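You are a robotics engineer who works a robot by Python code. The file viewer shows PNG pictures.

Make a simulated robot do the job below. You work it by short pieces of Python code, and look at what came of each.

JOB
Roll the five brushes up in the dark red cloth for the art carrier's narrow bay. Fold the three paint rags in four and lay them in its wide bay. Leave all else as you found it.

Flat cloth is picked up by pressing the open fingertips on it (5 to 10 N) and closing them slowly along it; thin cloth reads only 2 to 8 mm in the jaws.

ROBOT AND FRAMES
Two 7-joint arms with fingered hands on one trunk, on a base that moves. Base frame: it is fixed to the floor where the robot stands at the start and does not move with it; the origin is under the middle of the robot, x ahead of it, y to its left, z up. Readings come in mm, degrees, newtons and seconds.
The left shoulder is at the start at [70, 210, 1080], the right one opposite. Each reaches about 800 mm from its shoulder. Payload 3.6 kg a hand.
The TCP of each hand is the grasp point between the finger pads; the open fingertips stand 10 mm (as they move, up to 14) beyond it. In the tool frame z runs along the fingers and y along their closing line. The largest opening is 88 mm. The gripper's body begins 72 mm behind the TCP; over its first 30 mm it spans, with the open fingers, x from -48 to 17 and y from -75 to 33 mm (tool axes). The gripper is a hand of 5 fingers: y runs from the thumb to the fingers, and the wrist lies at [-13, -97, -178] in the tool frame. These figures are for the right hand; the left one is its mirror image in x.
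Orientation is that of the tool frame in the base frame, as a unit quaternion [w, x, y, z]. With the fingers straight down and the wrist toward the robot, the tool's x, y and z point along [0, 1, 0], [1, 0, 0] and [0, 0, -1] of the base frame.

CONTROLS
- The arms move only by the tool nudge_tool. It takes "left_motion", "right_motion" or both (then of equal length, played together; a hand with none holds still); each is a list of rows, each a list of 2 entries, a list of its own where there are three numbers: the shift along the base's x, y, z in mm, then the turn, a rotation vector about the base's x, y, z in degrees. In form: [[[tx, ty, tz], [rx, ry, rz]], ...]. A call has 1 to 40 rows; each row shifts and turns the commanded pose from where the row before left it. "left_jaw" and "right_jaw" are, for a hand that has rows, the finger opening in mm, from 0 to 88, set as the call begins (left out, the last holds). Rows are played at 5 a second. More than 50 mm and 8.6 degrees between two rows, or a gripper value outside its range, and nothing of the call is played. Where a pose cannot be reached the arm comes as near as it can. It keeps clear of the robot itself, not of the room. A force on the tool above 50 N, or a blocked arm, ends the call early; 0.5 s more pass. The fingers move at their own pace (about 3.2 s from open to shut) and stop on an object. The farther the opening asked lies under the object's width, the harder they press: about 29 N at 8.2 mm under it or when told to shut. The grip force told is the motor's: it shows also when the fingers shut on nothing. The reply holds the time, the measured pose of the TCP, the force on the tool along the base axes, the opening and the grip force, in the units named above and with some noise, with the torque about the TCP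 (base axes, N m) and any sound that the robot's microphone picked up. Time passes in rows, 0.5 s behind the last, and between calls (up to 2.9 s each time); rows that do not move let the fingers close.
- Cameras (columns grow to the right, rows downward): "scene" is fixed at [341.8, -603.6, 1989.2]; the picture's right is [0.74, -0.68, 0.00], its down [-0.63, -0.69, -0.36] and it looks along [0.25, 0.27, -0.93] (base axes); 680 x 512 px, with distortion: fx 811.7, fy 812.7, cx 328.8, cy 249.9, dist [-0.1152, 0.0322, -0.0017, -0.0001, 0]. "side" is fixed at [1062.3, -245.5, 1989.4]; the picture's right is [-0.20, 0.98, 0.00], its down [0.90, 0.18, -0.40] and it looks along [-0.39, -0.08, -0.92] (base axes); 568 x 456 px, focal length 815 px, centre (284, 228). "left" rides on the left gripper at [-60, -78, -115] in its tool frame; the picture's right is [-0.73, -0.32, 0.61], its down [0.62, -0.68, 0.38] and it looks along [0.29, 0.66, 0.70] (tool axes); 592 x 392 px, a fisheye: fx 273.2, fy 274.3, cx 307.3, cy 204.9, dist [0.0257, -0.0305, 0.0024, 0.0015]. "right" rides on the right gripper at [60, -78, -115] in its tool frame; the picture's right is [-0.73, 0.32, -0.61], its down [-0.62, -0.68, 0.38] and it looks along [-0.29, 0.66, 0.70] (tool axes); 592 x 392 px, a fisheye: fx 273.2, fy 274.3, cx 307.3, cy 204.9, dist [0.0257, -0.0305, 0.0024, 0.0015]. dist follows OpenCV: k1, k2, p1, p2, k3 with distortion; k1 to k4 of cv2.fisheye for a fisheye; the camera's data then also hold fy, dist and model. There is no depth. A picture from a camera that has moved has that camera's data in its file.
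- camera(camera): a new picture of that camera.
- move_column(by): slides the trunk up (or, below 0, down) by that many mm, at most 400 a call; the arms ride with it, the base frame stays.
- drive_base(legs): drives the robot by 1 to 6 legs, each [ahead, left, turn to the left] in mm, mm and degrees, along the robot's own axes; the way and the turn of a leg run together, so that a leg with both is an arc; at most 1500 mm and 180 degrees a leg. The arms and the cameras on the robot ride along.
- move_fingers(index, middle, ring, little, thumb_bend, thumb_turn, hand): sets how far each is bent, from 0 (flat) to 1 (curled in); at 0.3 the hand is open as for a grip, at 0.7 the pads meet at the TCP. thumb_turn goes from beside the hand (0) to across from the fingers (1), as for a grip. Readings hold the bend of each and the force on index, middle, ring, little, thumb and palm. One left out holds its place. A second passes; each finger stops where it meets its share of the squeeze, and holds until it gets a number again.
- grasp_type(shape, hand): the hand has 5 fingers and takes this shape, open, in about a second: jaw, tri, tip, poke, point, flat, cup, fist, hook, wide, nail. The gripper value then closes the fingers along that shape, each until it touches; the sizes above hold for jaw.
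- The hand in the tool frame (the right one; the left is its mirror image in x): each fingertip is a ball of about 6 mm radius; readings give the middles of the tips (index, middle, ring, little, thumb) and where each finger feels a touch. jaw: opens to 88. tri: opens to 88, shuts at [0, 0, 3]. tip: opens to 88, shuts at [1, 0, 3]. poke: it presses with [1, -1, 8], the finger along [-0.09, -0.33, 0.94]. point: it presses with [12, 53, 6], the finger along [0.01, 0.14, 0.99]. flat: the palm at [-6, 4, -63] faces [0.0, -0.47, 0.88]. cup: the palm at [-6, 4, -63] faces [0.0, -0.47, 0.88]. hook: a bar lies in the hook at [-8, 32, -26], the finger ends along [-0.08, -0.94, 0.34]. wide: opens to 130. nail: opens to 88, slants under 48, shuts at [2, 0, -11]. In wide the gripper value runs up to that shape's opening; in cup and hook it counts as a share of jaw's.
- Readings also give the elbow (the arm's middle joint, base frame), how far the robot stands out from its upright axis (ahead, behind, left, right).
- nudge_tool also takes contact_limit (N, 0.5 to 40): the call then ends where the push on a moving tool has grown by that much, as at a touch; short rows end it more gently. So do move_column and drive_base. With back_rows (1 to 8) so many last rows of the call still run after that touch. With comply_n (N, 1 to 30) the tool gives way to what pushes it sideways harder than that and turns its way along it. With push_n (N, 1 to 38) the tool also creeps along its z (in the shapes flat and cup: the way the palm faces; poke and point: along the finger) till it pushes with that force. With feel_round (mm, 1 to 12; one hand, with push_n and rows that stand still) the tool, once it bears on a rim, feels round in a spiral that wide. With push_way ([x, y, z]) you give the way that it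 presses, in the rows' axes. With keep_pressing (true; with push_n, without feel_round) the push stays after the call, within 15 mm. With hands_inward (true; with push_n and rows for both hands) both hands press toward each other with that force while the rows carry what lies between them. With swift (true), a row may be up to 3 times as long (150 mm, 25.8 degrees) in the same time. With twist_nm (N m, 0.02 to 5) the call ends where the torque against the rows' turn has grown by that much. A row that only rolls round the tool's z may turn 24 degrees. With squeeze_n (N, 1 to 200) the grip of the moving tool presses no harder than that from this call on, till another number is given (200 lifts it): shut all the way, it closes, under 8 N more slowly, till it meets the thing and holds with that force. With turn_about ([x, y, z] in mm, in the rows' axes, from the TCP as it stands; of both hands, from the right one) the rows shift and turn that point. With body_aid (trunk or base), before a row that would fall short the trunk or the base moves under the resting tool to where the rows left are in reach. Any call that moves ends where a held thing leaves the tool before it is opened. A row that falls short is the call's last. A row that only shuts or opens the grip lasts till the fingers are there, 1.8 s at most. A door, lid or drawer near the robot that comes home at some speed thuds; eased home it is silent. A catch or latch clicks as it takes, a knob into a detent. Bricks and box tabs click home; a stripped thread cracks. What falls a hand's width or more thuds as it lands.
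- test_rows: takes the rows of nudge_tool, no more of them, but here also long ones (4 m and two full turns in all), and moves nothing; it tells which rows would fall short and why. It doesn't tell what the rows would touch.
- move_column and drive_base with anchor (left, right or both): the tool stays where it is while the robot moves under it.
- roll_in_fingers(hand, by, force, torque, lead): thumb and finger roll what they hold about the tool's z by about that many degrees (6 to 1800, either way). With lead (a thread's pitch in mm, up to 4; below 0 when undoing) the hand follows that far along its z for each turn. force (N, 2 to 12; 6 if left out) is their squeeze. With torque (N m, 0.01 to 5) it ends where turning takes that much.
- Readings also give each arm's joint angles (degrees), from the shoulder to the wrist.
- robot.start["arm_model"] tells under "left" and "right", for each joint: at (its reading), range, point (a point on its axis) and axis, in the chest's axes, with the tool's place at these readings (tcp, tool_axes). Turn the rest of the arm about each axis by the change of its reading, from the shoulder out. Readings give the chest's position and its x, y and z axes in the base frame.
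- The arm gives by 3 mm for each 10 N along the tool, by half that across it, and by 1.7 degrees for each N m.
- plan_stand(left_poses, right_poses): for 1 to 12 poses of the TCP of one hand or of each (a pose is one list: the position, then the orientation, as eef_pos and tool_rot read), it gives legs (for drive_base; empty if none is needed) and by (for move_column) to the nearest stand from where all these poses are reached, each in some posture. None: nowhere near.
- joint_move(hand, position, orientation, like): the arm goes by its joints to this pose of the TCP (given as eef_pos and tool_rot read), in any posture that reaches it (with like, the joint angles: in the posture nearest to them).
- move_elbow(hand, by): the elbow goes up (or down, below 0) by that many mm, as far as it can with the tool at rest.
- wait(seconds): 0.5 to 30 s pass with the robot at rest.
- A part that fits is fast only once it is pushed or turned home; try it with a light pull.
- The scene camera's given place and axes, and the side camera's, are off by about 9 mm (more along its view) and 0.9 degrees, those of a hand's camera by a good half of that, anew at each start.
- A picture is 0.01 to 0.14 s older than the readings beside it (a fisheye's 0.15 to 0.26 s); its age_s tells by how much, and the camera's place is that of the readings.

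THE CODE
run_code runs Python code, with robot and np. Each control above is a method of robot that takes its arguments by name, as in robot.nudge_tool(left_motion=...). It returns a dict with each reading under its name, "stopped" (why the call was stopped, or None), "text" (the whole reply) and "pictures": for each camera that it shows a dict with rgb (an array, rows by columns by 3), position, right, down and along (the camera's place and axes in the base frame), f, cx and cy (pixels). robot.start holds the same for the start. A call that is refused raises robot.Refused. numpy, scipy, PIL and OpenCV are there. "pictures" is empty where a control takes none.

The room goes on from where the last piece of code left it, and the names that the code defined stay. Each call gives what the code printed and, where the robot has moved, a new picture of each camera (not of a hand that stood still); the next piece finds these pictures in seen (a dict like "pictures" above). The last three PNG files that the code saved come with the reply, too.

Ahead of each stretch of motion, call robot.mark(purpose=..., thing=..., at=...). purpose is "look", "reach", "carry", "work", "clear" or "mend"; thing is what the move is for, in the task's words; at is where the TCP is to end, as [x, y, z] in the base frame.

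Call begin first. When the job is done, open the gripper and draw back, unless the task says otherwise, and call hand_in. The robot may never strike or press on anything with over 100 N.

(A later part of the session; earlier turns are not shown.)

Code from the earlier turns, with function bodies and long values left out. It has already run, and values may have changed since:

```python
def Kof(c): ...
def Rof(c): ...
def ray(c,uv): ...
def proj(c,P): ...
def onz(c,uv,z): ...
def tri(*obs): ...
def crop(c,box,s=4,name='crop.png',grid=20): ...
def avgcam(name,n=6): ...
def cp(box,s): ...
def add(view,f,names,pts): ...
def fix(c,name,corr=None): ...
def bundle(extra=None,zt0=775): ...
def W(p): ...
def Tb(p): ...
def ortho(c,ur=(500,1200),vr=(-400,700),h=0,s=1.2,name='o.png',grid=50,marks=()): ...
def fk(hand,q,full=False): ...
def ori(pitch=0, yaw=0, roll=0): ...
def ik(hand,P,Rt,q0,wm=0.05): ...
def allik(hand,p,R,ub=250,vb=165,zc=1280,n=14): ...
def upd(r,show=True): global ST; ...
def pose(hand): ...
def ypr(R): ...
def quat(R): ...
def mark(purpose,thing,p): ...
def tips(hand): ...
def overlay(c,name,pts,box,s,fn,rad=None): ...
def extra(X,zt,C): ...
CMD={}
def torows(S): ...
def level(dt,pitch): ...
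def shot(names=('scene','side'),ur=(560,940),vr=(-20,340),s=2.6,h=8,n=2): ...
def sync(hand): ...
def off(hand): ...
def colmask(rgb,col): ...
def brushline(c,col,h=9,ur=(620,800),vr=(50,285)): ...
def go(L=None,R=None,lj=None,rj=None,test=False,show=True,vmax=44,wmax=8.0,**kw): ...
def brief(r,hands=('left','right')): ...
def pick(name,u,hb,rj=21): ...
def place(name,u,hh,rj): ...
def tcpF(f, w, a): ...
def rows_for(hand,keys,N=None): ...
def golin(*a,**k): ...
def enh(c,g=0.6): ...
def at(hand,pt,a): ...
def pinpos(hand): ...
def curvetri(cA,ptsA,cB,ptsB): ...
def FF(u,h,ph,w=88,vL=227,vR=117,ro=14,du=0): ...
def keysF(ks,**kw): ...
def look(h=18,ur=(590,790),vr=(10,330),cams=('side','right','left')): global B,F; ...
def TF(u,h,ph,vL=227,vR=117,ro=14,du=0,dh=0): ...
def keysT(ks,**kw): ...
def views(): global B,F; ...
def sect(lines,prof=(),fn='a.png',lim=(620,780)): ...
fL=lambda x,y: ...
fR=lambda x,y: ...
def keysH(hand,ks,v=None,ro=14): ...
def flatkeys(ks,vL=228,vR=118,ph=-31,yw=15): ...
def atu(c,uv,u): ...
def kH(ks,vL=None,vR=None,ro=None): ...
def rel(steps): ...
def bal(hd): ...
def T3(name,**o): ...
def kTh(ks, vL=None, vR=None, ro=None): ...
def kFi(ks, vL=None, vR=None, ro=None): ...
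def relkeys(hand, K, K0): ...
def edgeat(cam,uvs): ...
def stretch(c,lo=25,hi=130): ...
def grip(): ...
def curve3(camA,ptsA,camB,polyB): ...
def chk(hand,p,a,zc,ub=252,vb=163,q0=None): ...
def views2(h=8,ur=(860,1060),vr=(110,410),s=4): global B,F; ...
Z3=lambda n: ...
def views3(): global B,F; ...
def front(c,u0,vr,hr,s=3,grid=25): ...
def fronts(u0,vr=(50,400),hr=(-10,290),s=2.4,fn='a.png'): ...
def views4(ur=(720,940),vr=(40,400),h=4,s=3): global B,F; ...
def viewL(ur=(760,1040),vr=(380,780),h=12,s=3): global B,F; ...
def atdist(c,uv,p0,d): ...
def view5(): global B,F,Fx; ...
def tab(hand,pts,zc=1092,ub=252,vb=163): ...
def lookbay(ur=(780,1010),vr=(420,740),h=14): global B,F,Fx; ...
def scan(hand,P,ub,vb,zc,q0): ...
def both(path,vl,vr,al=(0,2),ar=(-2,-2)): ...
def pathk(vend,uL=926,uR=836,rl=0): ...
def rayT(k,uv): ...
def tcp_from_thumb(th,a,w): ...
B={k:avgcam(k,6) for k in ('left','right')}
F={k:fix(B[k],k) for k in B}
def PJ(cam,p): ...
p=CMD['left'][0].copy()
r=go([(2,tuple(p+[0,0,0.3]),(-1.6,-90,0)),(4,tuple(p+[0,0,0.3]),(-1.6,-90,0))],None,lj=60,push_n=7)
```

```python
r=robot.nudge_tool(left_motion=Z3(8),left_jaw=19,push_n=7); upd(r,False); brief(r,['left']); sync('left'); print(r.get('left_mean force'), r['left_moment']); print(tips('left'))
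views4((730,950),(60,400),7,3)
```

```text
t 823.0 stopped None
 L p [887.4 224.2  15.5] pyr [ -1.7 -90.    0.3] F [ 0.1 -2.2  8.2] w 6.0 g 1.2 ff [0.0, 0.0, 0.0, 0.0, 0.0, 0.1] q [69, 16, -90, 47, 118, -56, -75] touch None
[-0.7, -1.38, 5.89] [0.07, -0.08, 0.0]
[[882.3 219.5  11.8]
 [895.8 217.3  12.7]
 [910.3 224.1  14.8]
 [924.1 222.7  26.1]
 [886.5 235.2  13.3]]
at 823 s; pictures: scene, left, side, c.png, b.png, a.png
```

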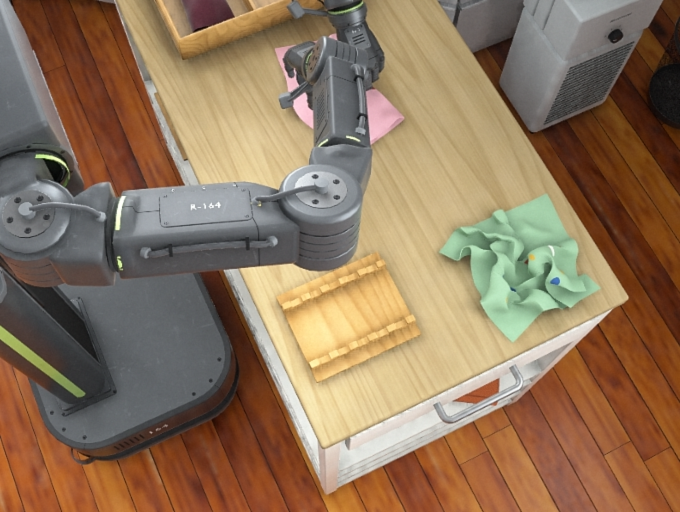

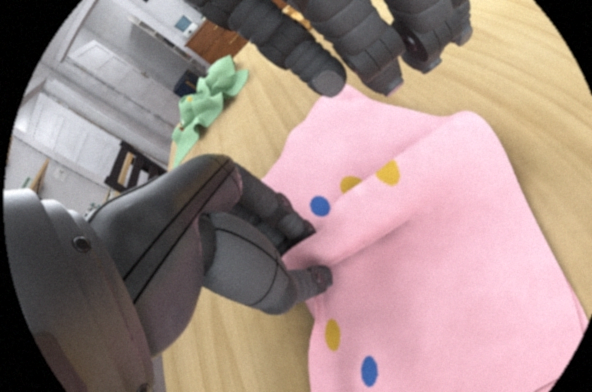

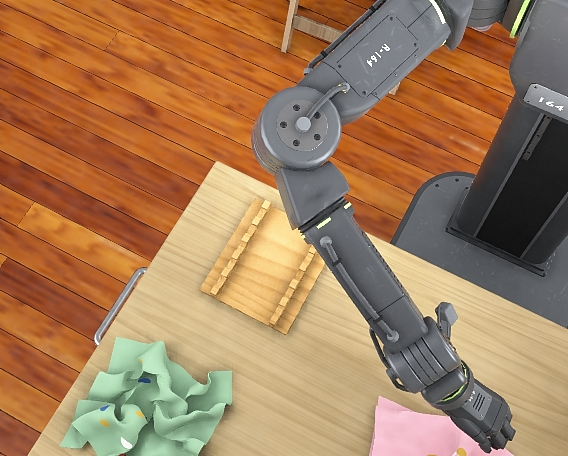

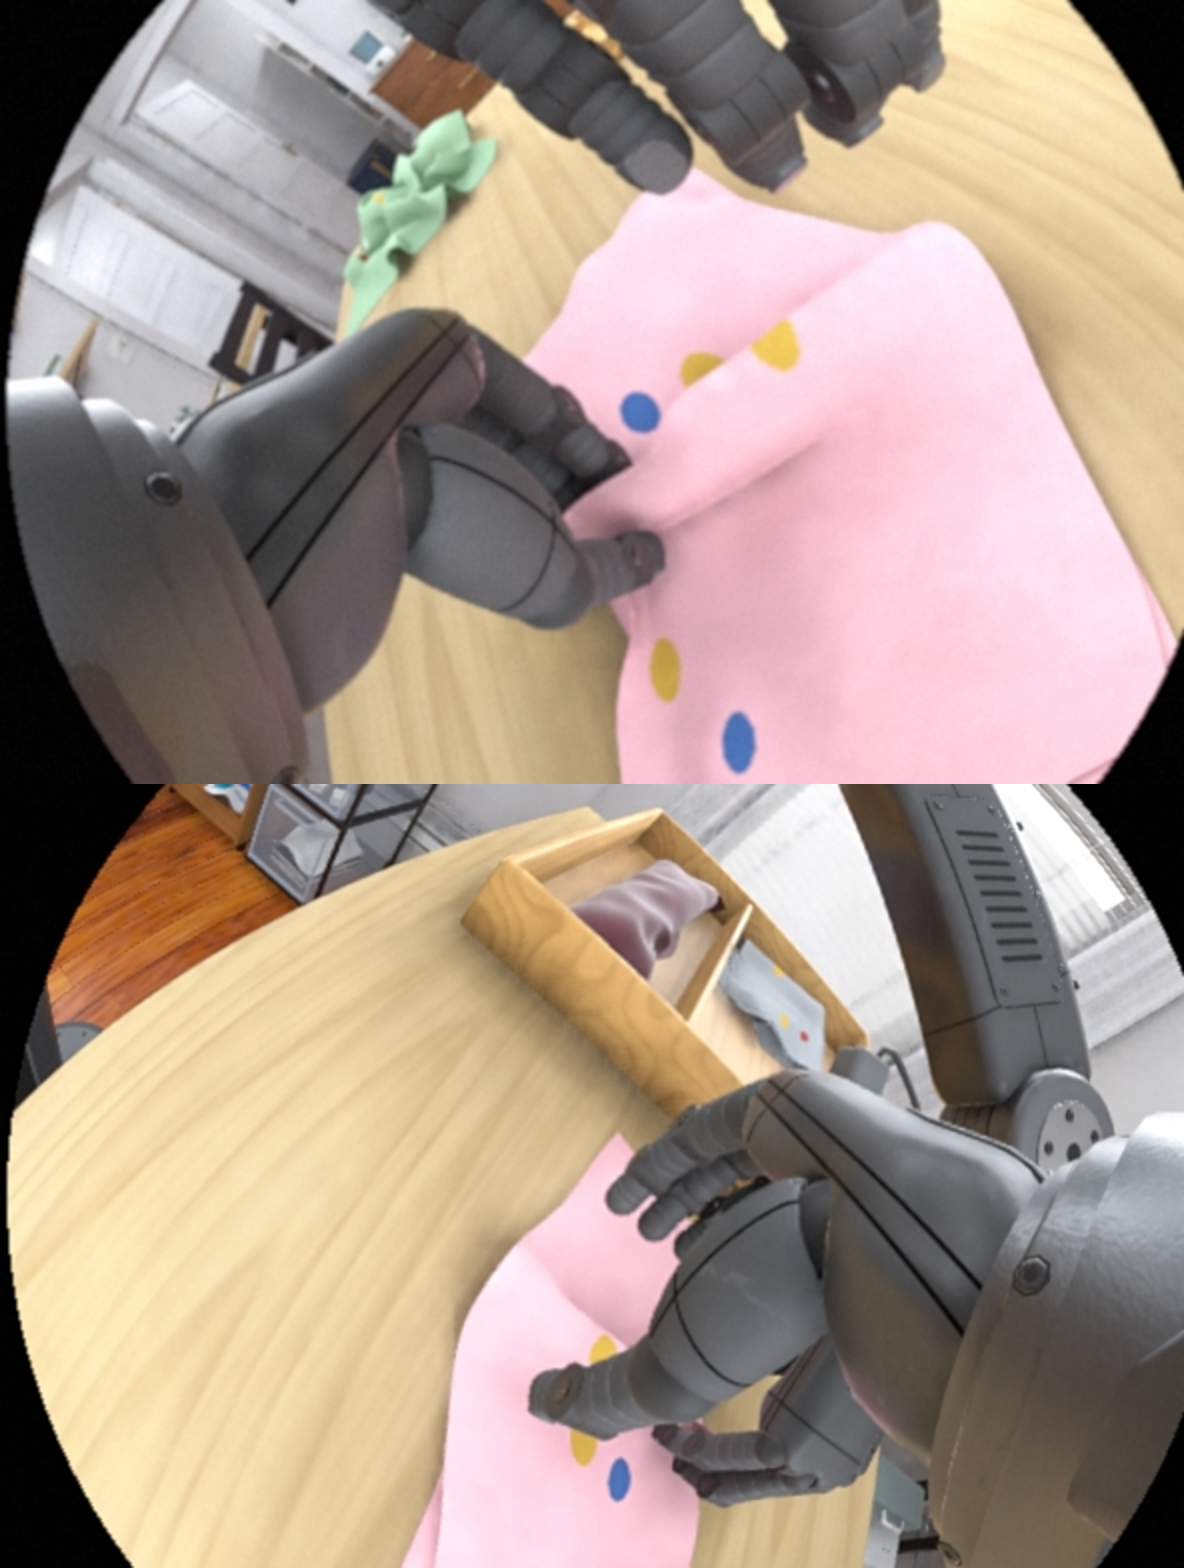

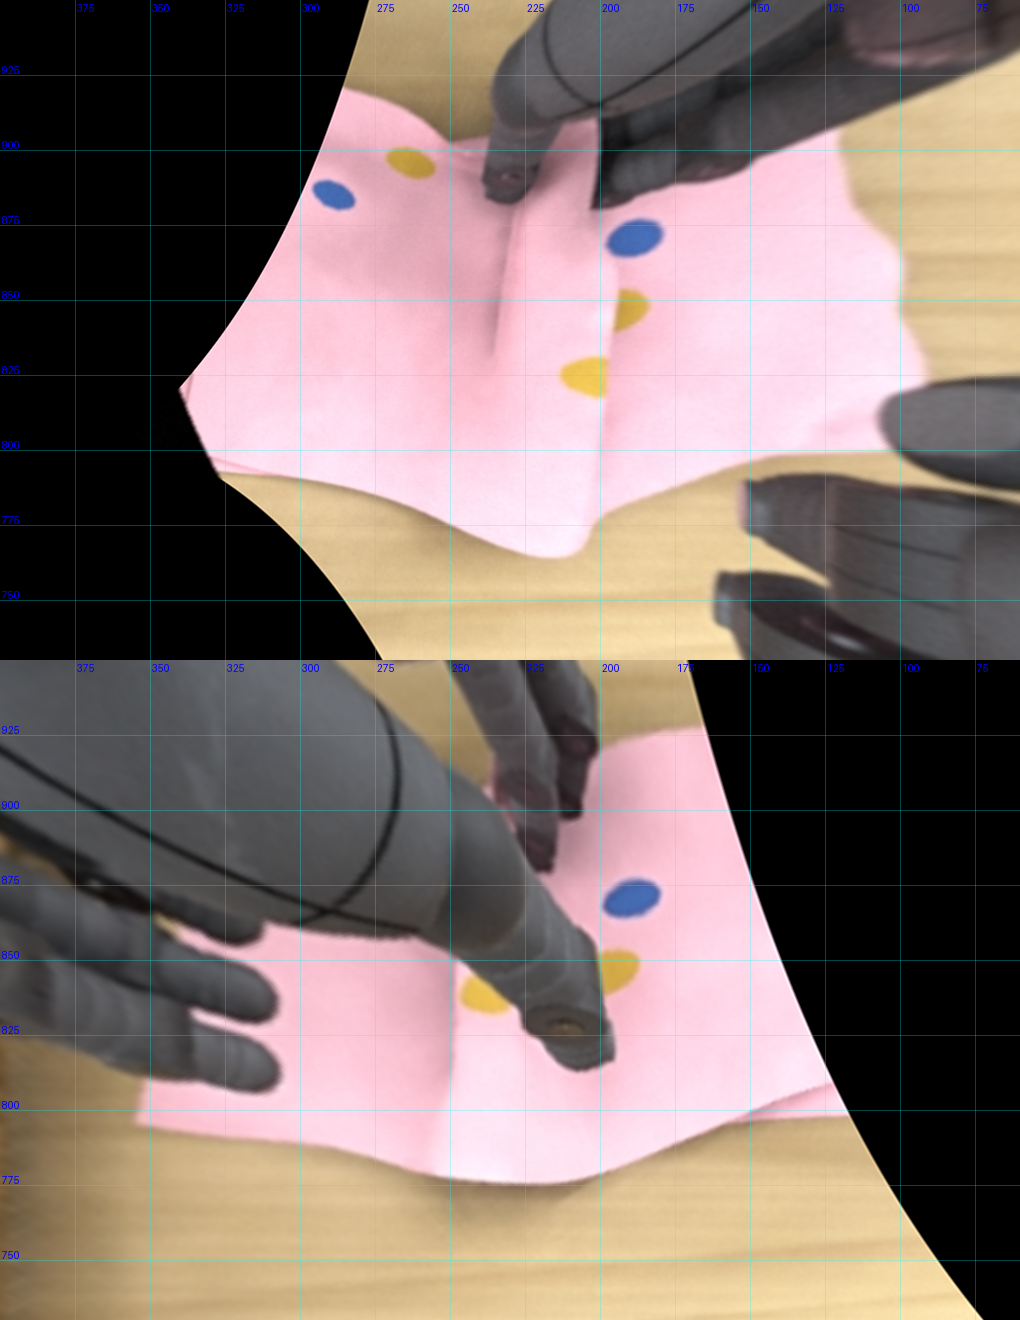

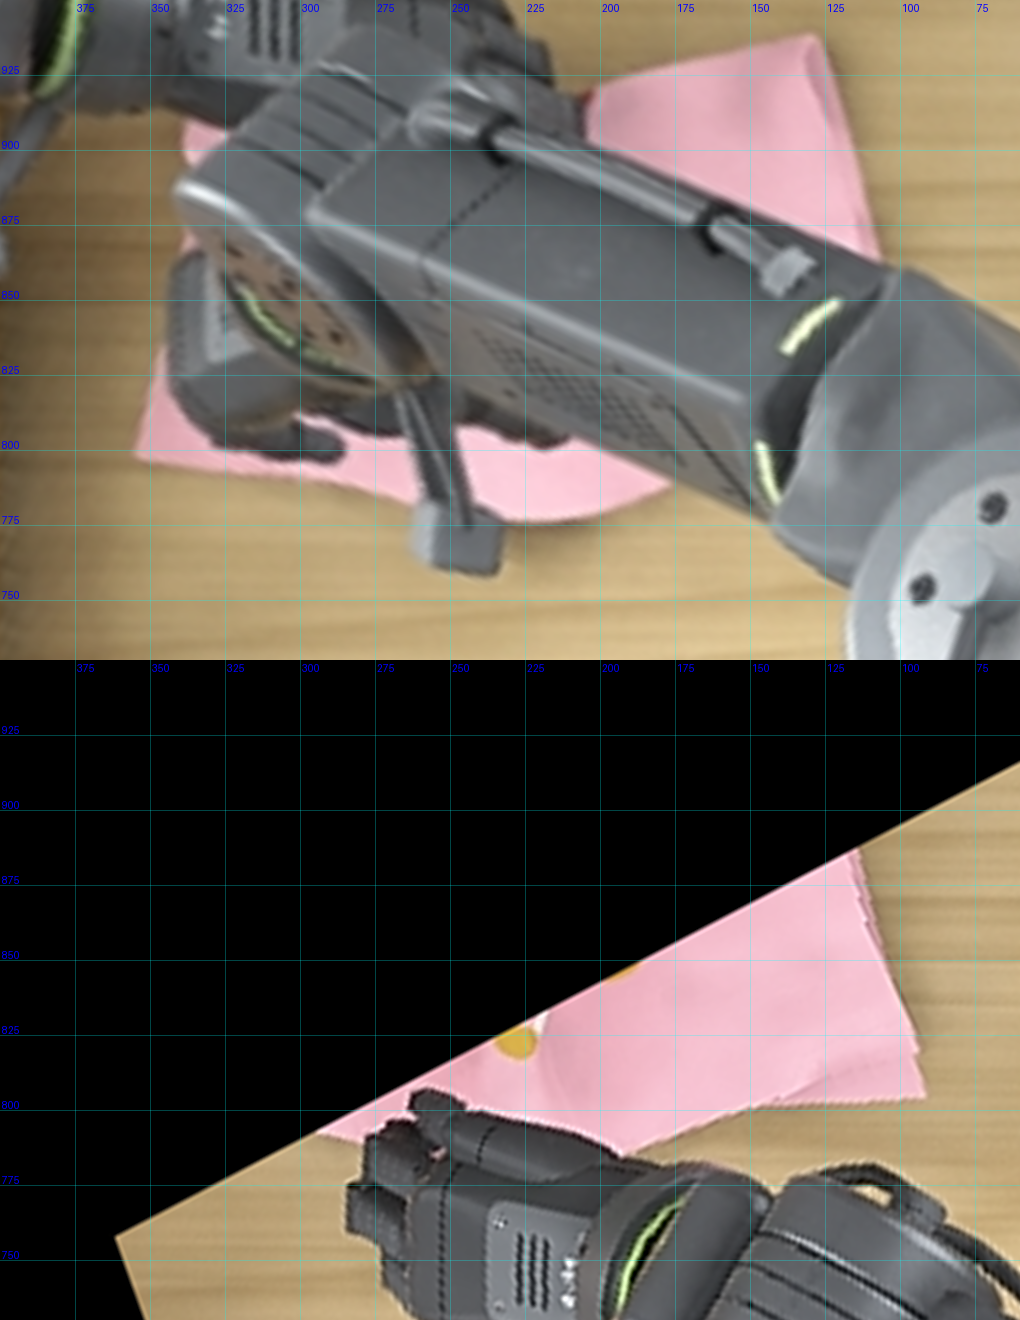

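```python
r=robot.nudge_tool(left_motion=rel([(0,0,1.4)])+Z3(3),left_jaw=0); upd(r,False); brief(r,['left']); sync('left')
mark('work','pink paint rag',(887,225,56))
go([(2,(887,225,26),(-1,-90,0)),(5,(887,225,56),(0,-90,0)),(6,(887,225,56),(0,-90,0))],None,lj=0)
views4((730,950),(60,400),7,3)
```

```text
t 824.4 stopped None
 L p [887.5 225.5  16.1] pyr [ -1.6 -90.1   0.4] F [ 0.  -0.8  7.4] w 0.0 g 28.9 ff [0.0, 0.0, 0.0, 0.1, 0.1, 0.0] q [69, 16, -90, 48, 118, -56, -75] touch None
t 825.9 stopped None
 L p [887.2 225.   56.6] pyr [  0.  -89.7  -0.5] F [0.7 0.1 0.6] w 0.0 g 29.1 ff [0.0, 0.0, 0.1, 0.1, 0.0, 0.1] q [74, 18, -90, 54, 115, -58, -67] touch None
at 826 s; pictures: scene, left, side, c.png, b.png, a.png
```

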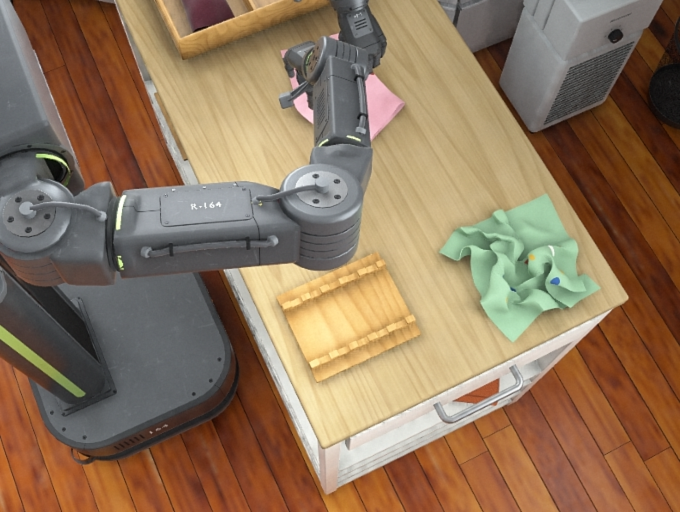

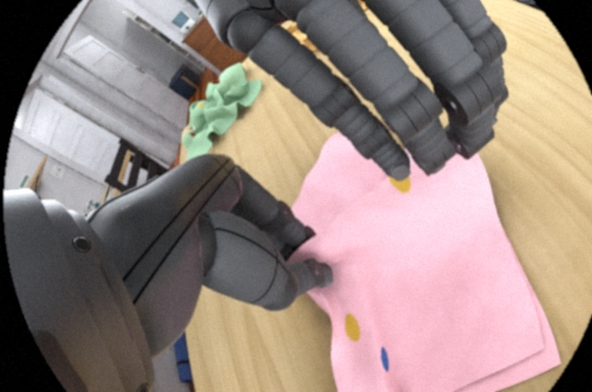

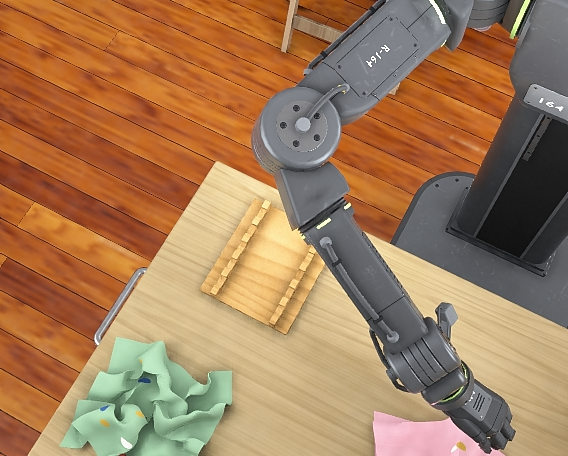

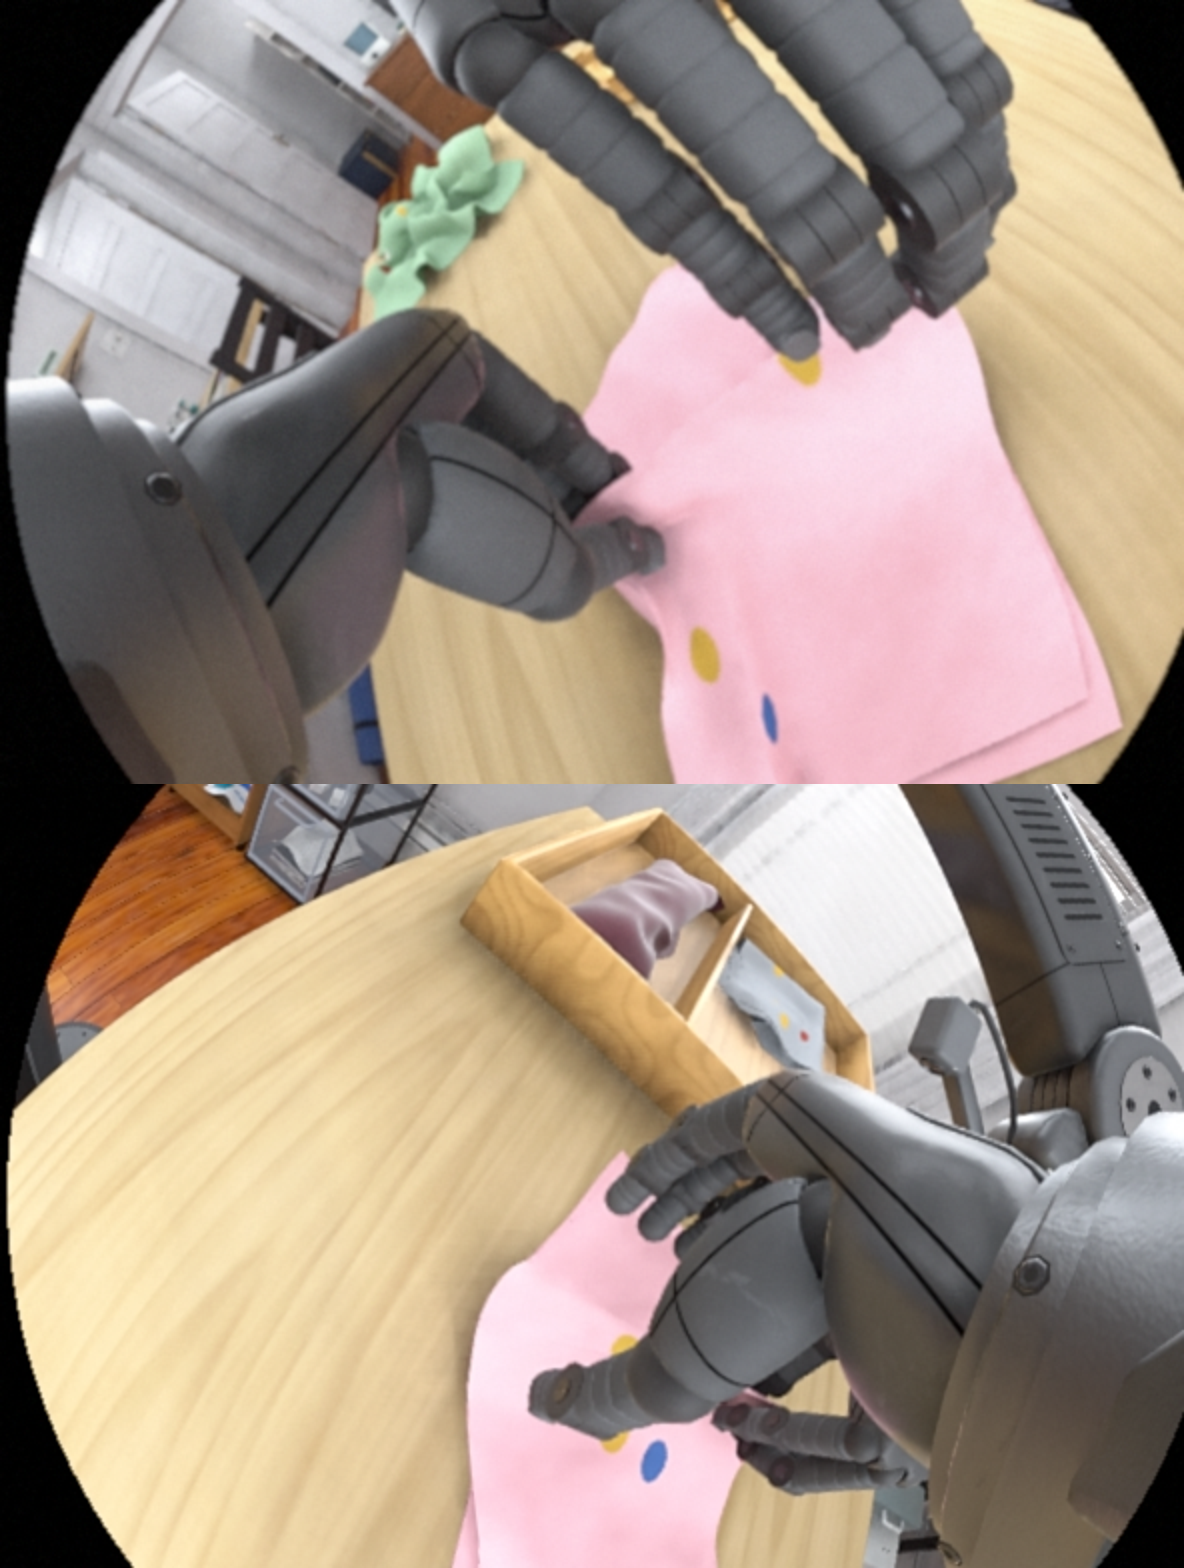

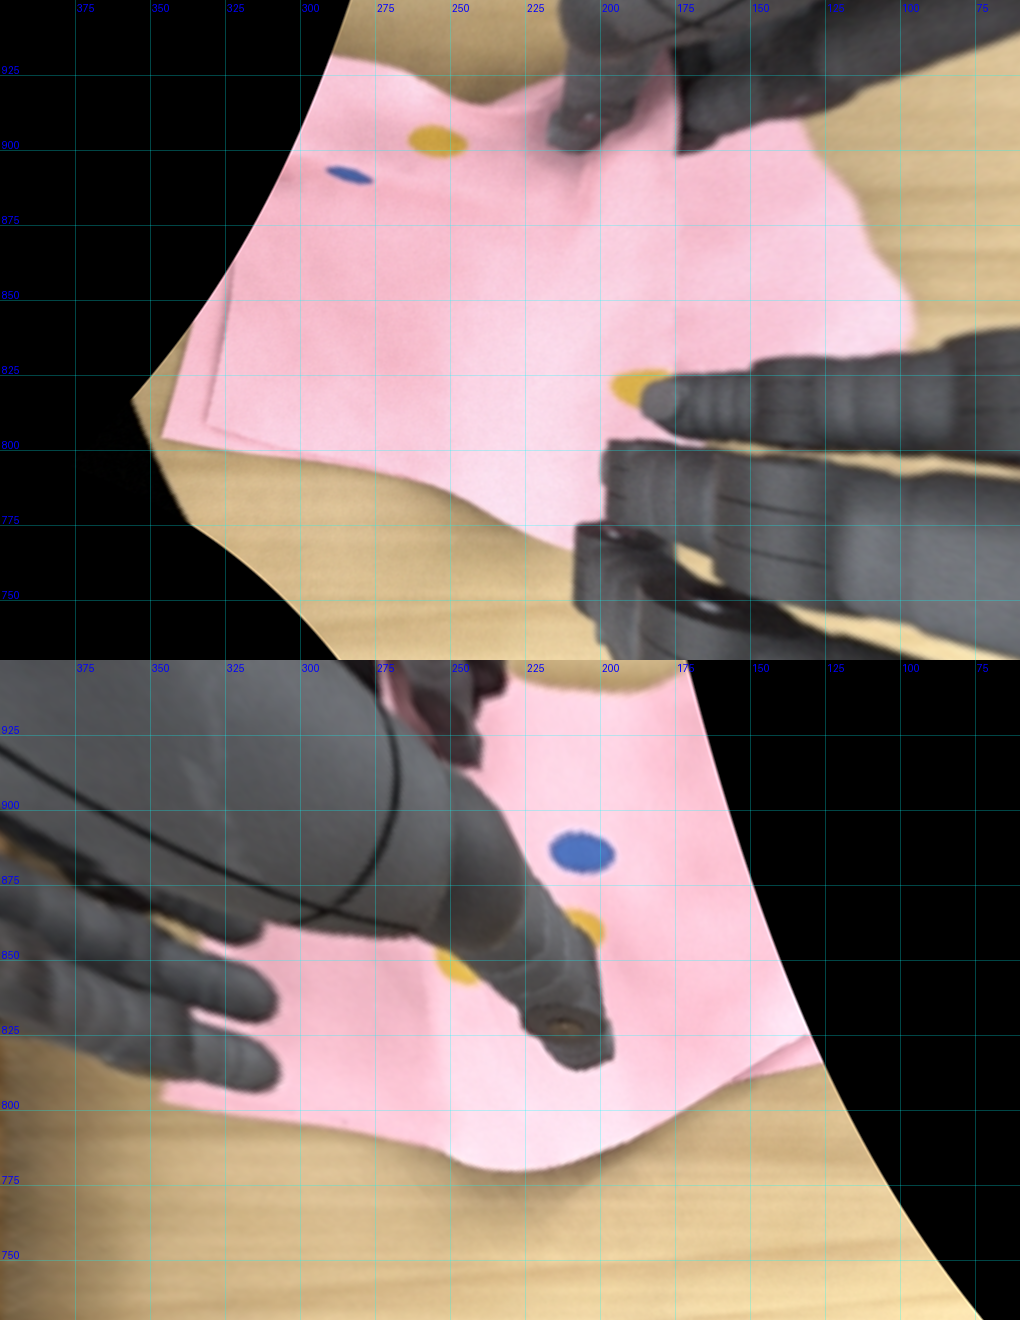

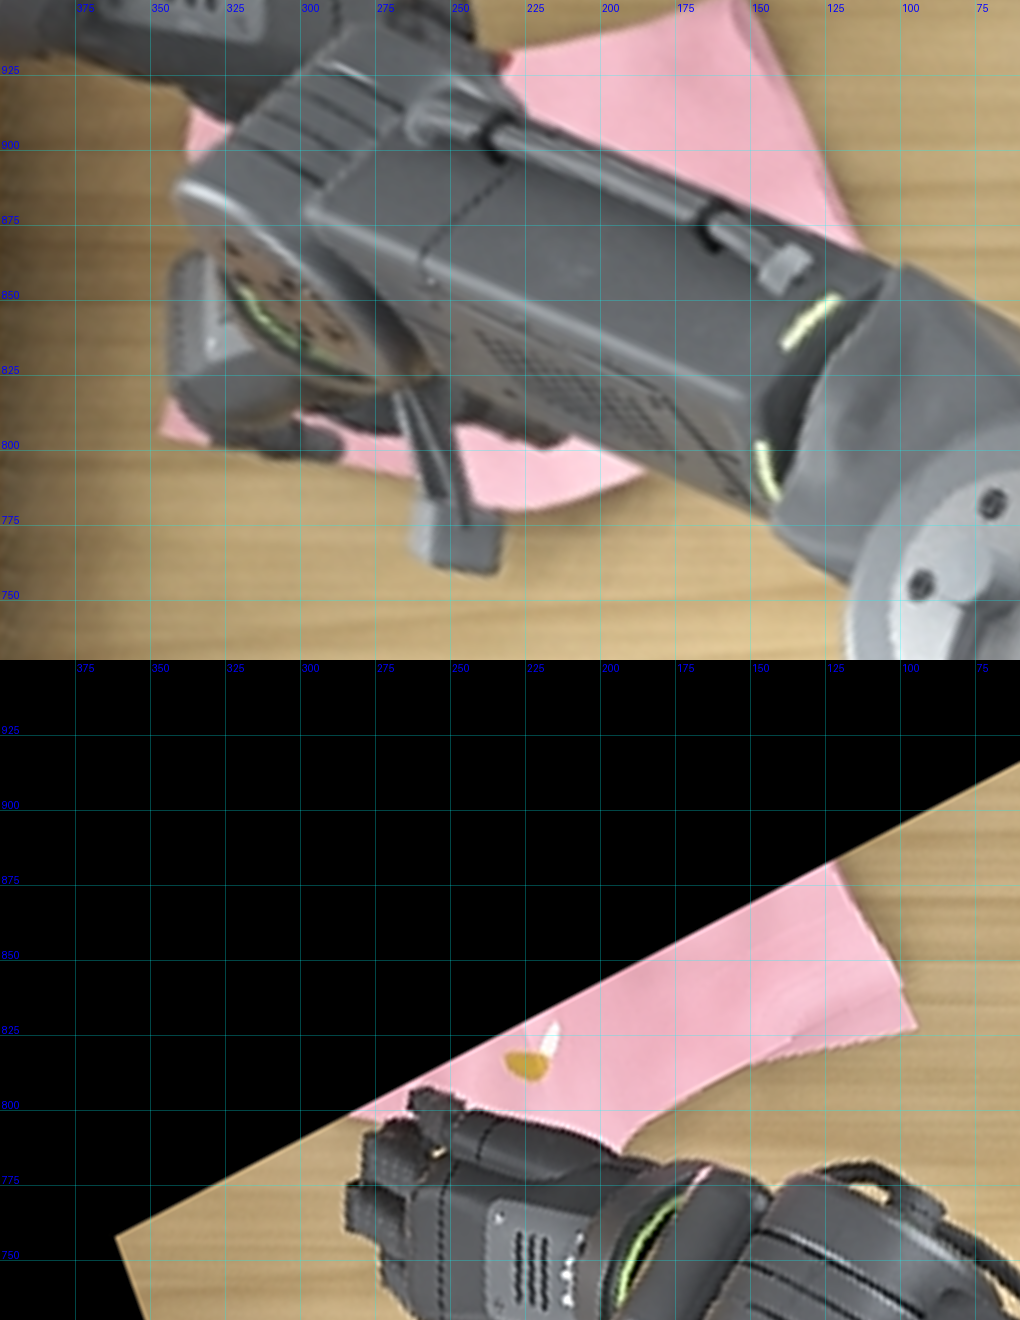

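```python
Fx=F
B['side']=avgcam('side',4); 
crop(B['side'],(360,390,520,456),8,'a.png',10)
crop(enh(B['right'],.9),(200,150,400,392),5,'b.png',10)
for uR in (800,806,812):
    Rk=[(3,(uR-4,222,62),(0,90,0)),(6,(uR,223,32),(-1,90,0)),(8,(uR,223,15),(-1.5,90,0))]
    r=go(None,Rk,test=True)
```

```text
8 every row is in reach
right fingertips at the last pose, as now bent (base frame): [[835.0, 8.0, 808.0], [849.0, 4.0, 808.0], [862.0, 0.0, 811.0], [874.0, -3.0, 821.0], [820.0, -59.0, 807.0]]
8 every row is in reach
right fingertips at the last pose, as now bent (base frame): [[841.0, 6.0, 808.0], [855.0, 2.0, 808.0], [868.0, -2.0, 811.0], [880.0, -5.0, 821.0], [825.0, -61.0, 807.0]]
8 every row is in reach
right fingertips at the last pose, as now bent (base frame): [[847.0, 5.0, 808.0], [860.0, 0.0, 808.0], [874.0, -4.0, 811.0], [885.0, -7.0, 821.0], [831.0, -63.0, 807.0]]
at 826 s; pictures: scene, side, a.png, b.png
```

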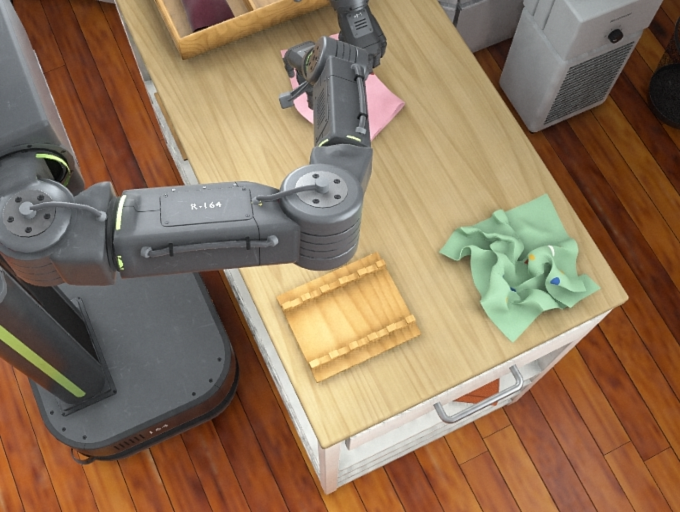

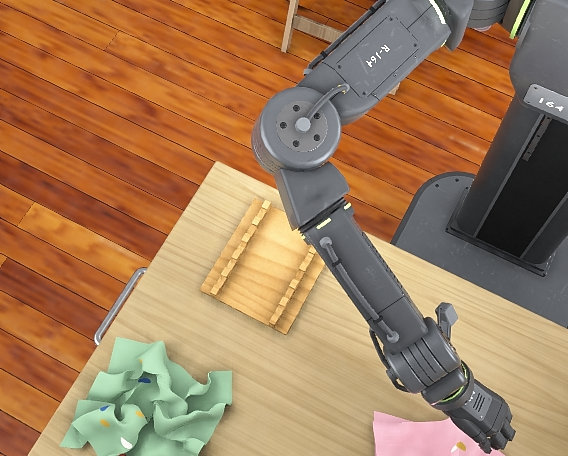

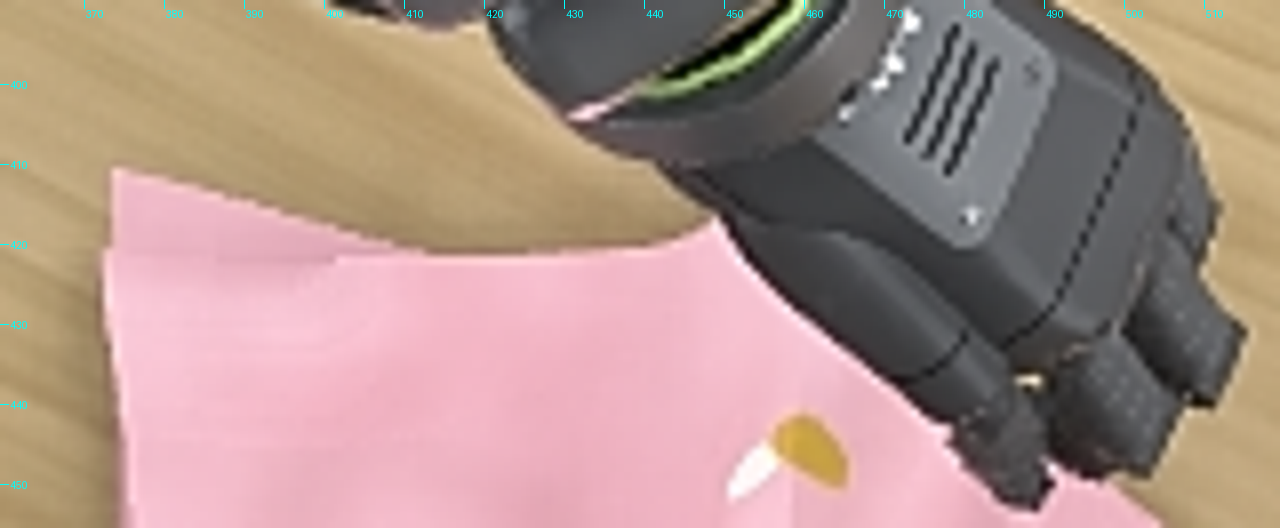

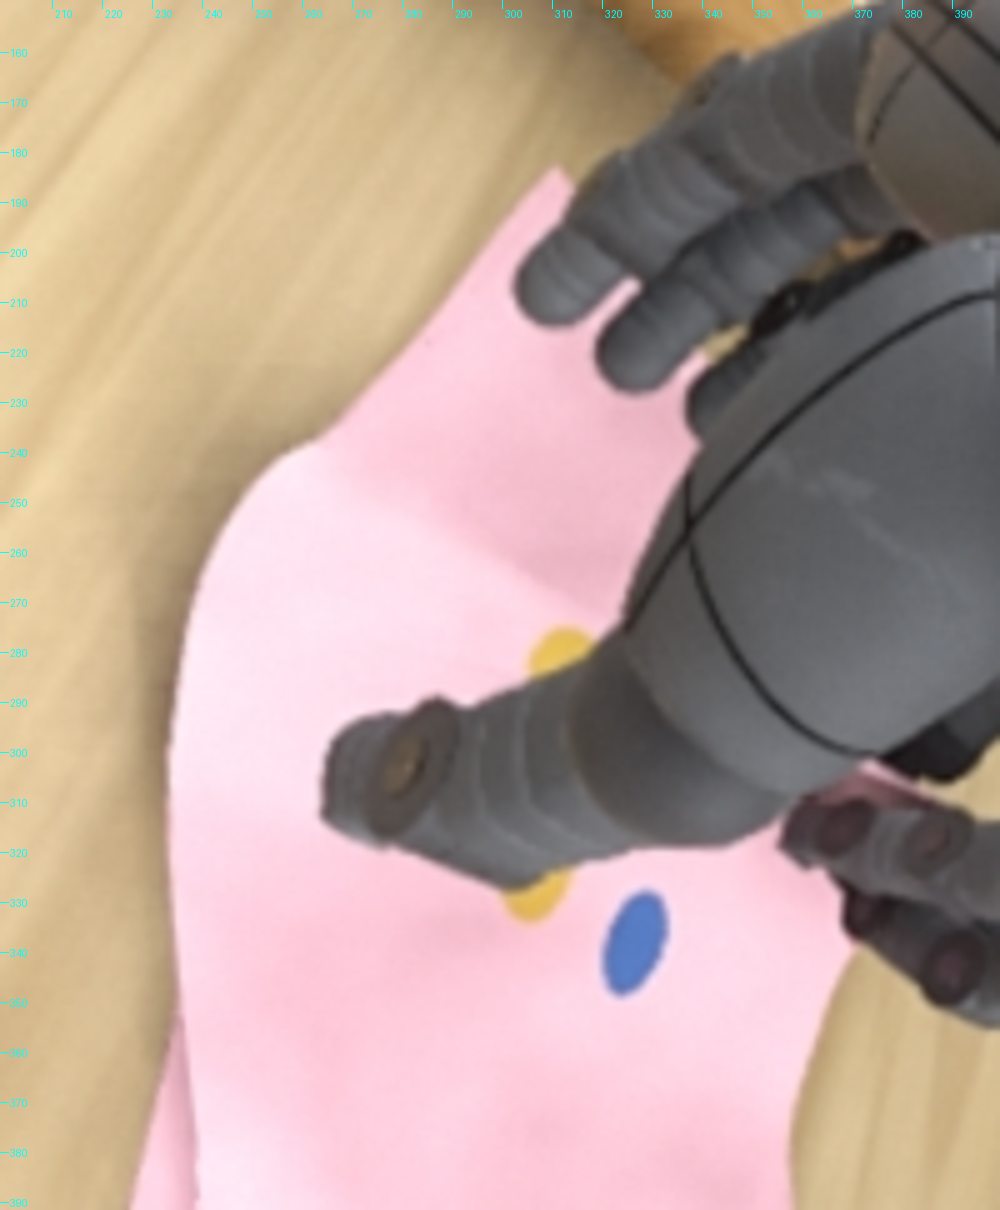

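```python
F['side']=fix(B['side'],'side'); Fx=F
T3('yel',side=(461,446),right=(311,283))
T3('yel',left=(400,183),right=(311,283))
T3('yel',left=(400,183),side=(461,446))
print(curve3('right',[(234,300),(238,268),(245,253),(255,242),(265,236)],'left',[(478,155),(487,172),(494,200),(500,225),(520,262)]))
```

```text
yel [821.4 220.6  49. ] [1.0, 1.0]
yel [819.5 218.5  53.6] [1.3, 1.3]
yel [821.9 218.7  54.5] [1.3, 1.3]
(234, 300) -> [478. 155.] [787.5 191.6   8.6] gap 30.1
(238, 268) -> [478. 155.] [775.4 211.5  18.1] gap 8.7
(245, 253) -> [478. 155.] [771.9 220.8  27.2] gap 0.7
(255, 242) -> [499. 219.] [782.6 250.8  -2.2] gap 0.0
(265, 236) -> [502. 229.] [786.3 258.8   3.5] gap 0.1
[[787.5 191.6   8.6]
 [775.4 211.5  18.1]
 [771.9 220.8  27.2]
 [782.6 250.8  -2.2]
 [786.3 258.8   3.5]]
at 826 s; pictures: none, as the robot has not moved
```

```python
for uR,rl,rr in ((812,4,0),(812,4,-6),(812,4,6),(808,4,0)):
    d=887-uR
    Rk=[(3,(uR-4,222,62),(0,90,0)),(6,(uR,223,32),(-1,90,0)),(8,(uR,223,15),(-1.5,90,0)),(11,(uR,223,56),(0,90,rr/2)),(16,(918-d,230,166),(0,90,rr)),(24,(918-d,370,100),(0,90,rr)),(27,(918-d,375,45),(0,90,rr))]
    Lk=[(8,(887,225,56),(0,-90,0)),(11,(887,225,60),(0,-90,0)),(16,(918,230,166),(0,-90,rl)),(24,(918,370,100),(0,-90,rl)),(27,(918,375,45),(0,-90,rl))]
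    print(uR,rl,rr); r=go(Lk,Rk,test=True)
```

```text
812 4 0
27 every row is in reach
left fingertips at the last pose, as now bent (base frame): [[982.0, 84.0, 838.0], [996.0, 81.0, 839.0], [1010.0, 80.0, 843.0], [1021.0, 75.0, 855.0], [990.0, 94.0, 840.0]]
right fingertips at the last pose, as now bent (base frame): [[922.0, 141.0, 837.0], [935.0, 136.0, 837.0], [948.0, 132.0, 840.0], [960.0, 130.0, 850.0], [906.0, 73.0, 838.0]]
812 4 -6
27 every row is in reach
left fingertips at the last pose, as now bent (base frame): [[982.0, 84.0, 838.0], [996.0, 81.0, 839.0], [1010.0, 80.0, 843.0], [1021.0, 75.0, 855.0], [990.0, 94.0, 840.0]]
right fingertips at the last pose, as now bent (base frame): [[922.0, 141.0, 837.0], [935.0, 136.0, 838.0], [948.0, 132.0, 843.0], [959.0, 130.0, 854.0], [906.0, 73.0, 838.0]]
812 4 6
27 right hand would fall short: row 25, 26, 27 (row 25: the arm would meet the robot's body; short by 4.0 mm and 0.0 degrees; the last pose is in reach with the trunk moved by -300.0 mm; with body_aid the robot looks for a place from which the rows are in reach)
left fingertips at the last pose, as now bent (base frame): [[982.0, 84.0, 838.0], [996.0, 81.0, 839.0], [1010.0, 80.0, 843.0], [1021.0, 75.0, 855.0], [990.0, 94.0, 840.0]]
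right fingertips at the last pose, as now bent (base frame): [[921.0, 141.0, 838.0], [935.0, 137.0, 836.0], [948.0, 132.0, 838.0], [961.0, 129.0, 846.0], [906.0, 73.0, 838.0]]
808 4 0
27 every row is in reach
left fingertips at the last pose, as now bent (base frame): [[982.0, 84.0, 838.0], [996.0, 81.0, 839.0], [1010.0, 80.0, 843.0], [1021.0, 75.0, 855.0], [990.0, 94.0, 840.0]]
right fingertips at the last pose, as now bent (base frame): [[918.0, 142.0, 837.0], [931.0, 138.0, 837.0], [945.0, 133.0, 840.0], [957.0, 131.0, 850.0], [902.0, 74.0, 838.0]]
at 826 s; pictures: scene, side
```

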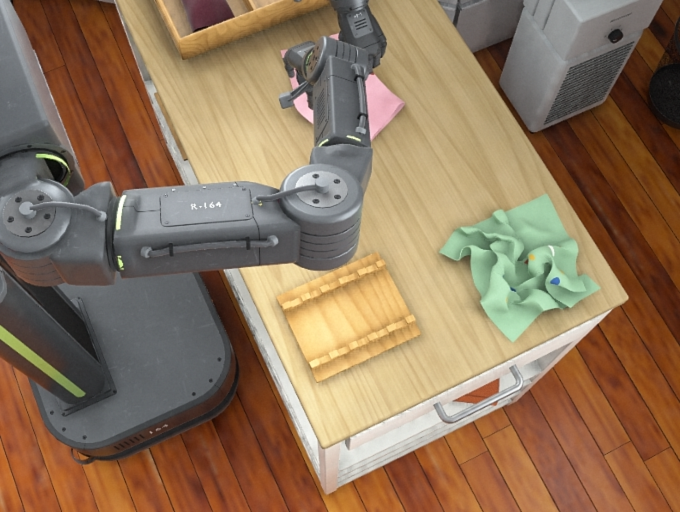

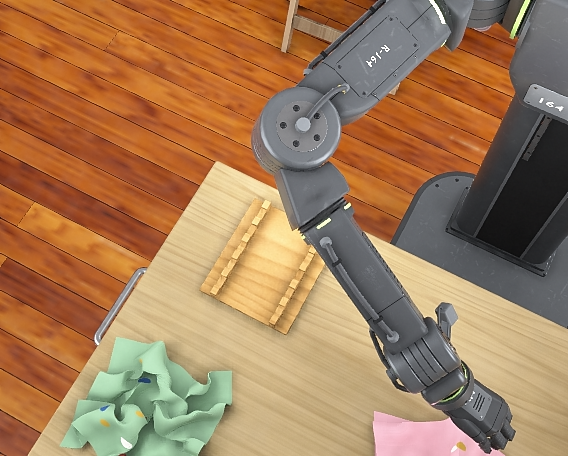

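```python
mark('reach','pink paint rag',(810,222,18))
Rk=[(3,(806,221,64),(0,90,-2)),(6,(810,222,34),(-1.5,90,-2)),(8,(810,222,20),(-1.5,90,-2)),(9,(810,222,20),(-1.5,90,-2))]
r=go(None,Rk,test=True)
if 'every row' in r['text']:
    r=go(None,Rk,rj=62); print(r['right_moment'])
    print(tips('right'))
    views4((730,950),(60,400),7,3)
```

```text
9 every row is in reach
right fingertips at the last pose, as now bent (base frame): [[845.0, 4.0, 813.0], [858.0, 0.0, 813.0], [871.0, -4.0, 817.0], [883.0, -7.0, 827.0], [829.0, -63.0, 812.0]]
t 828.0 stopped None
 R p [810.3 221.   18.5] pyr [-1.2 90.1 -1.8] F [ 0.6 -1.   0.3] w 59.8 g 0.0 ff [0.0, 0.0, 0.0, 0.1, 0.0, 0.0] q [76, 20, -105, 76, 110, -36, -50] touch None
[0.12, 0.03, 0.08]
[[805.5 258.4  16.2]
 [819.6 257.9  17.2]
 [833.1 258.7  19.2]
 [845.3 258.7  31.8]
 [810.8 184.4  15.1]]
at 828 s; pictures: scene, right, side, c.png, b.png, a.png
```

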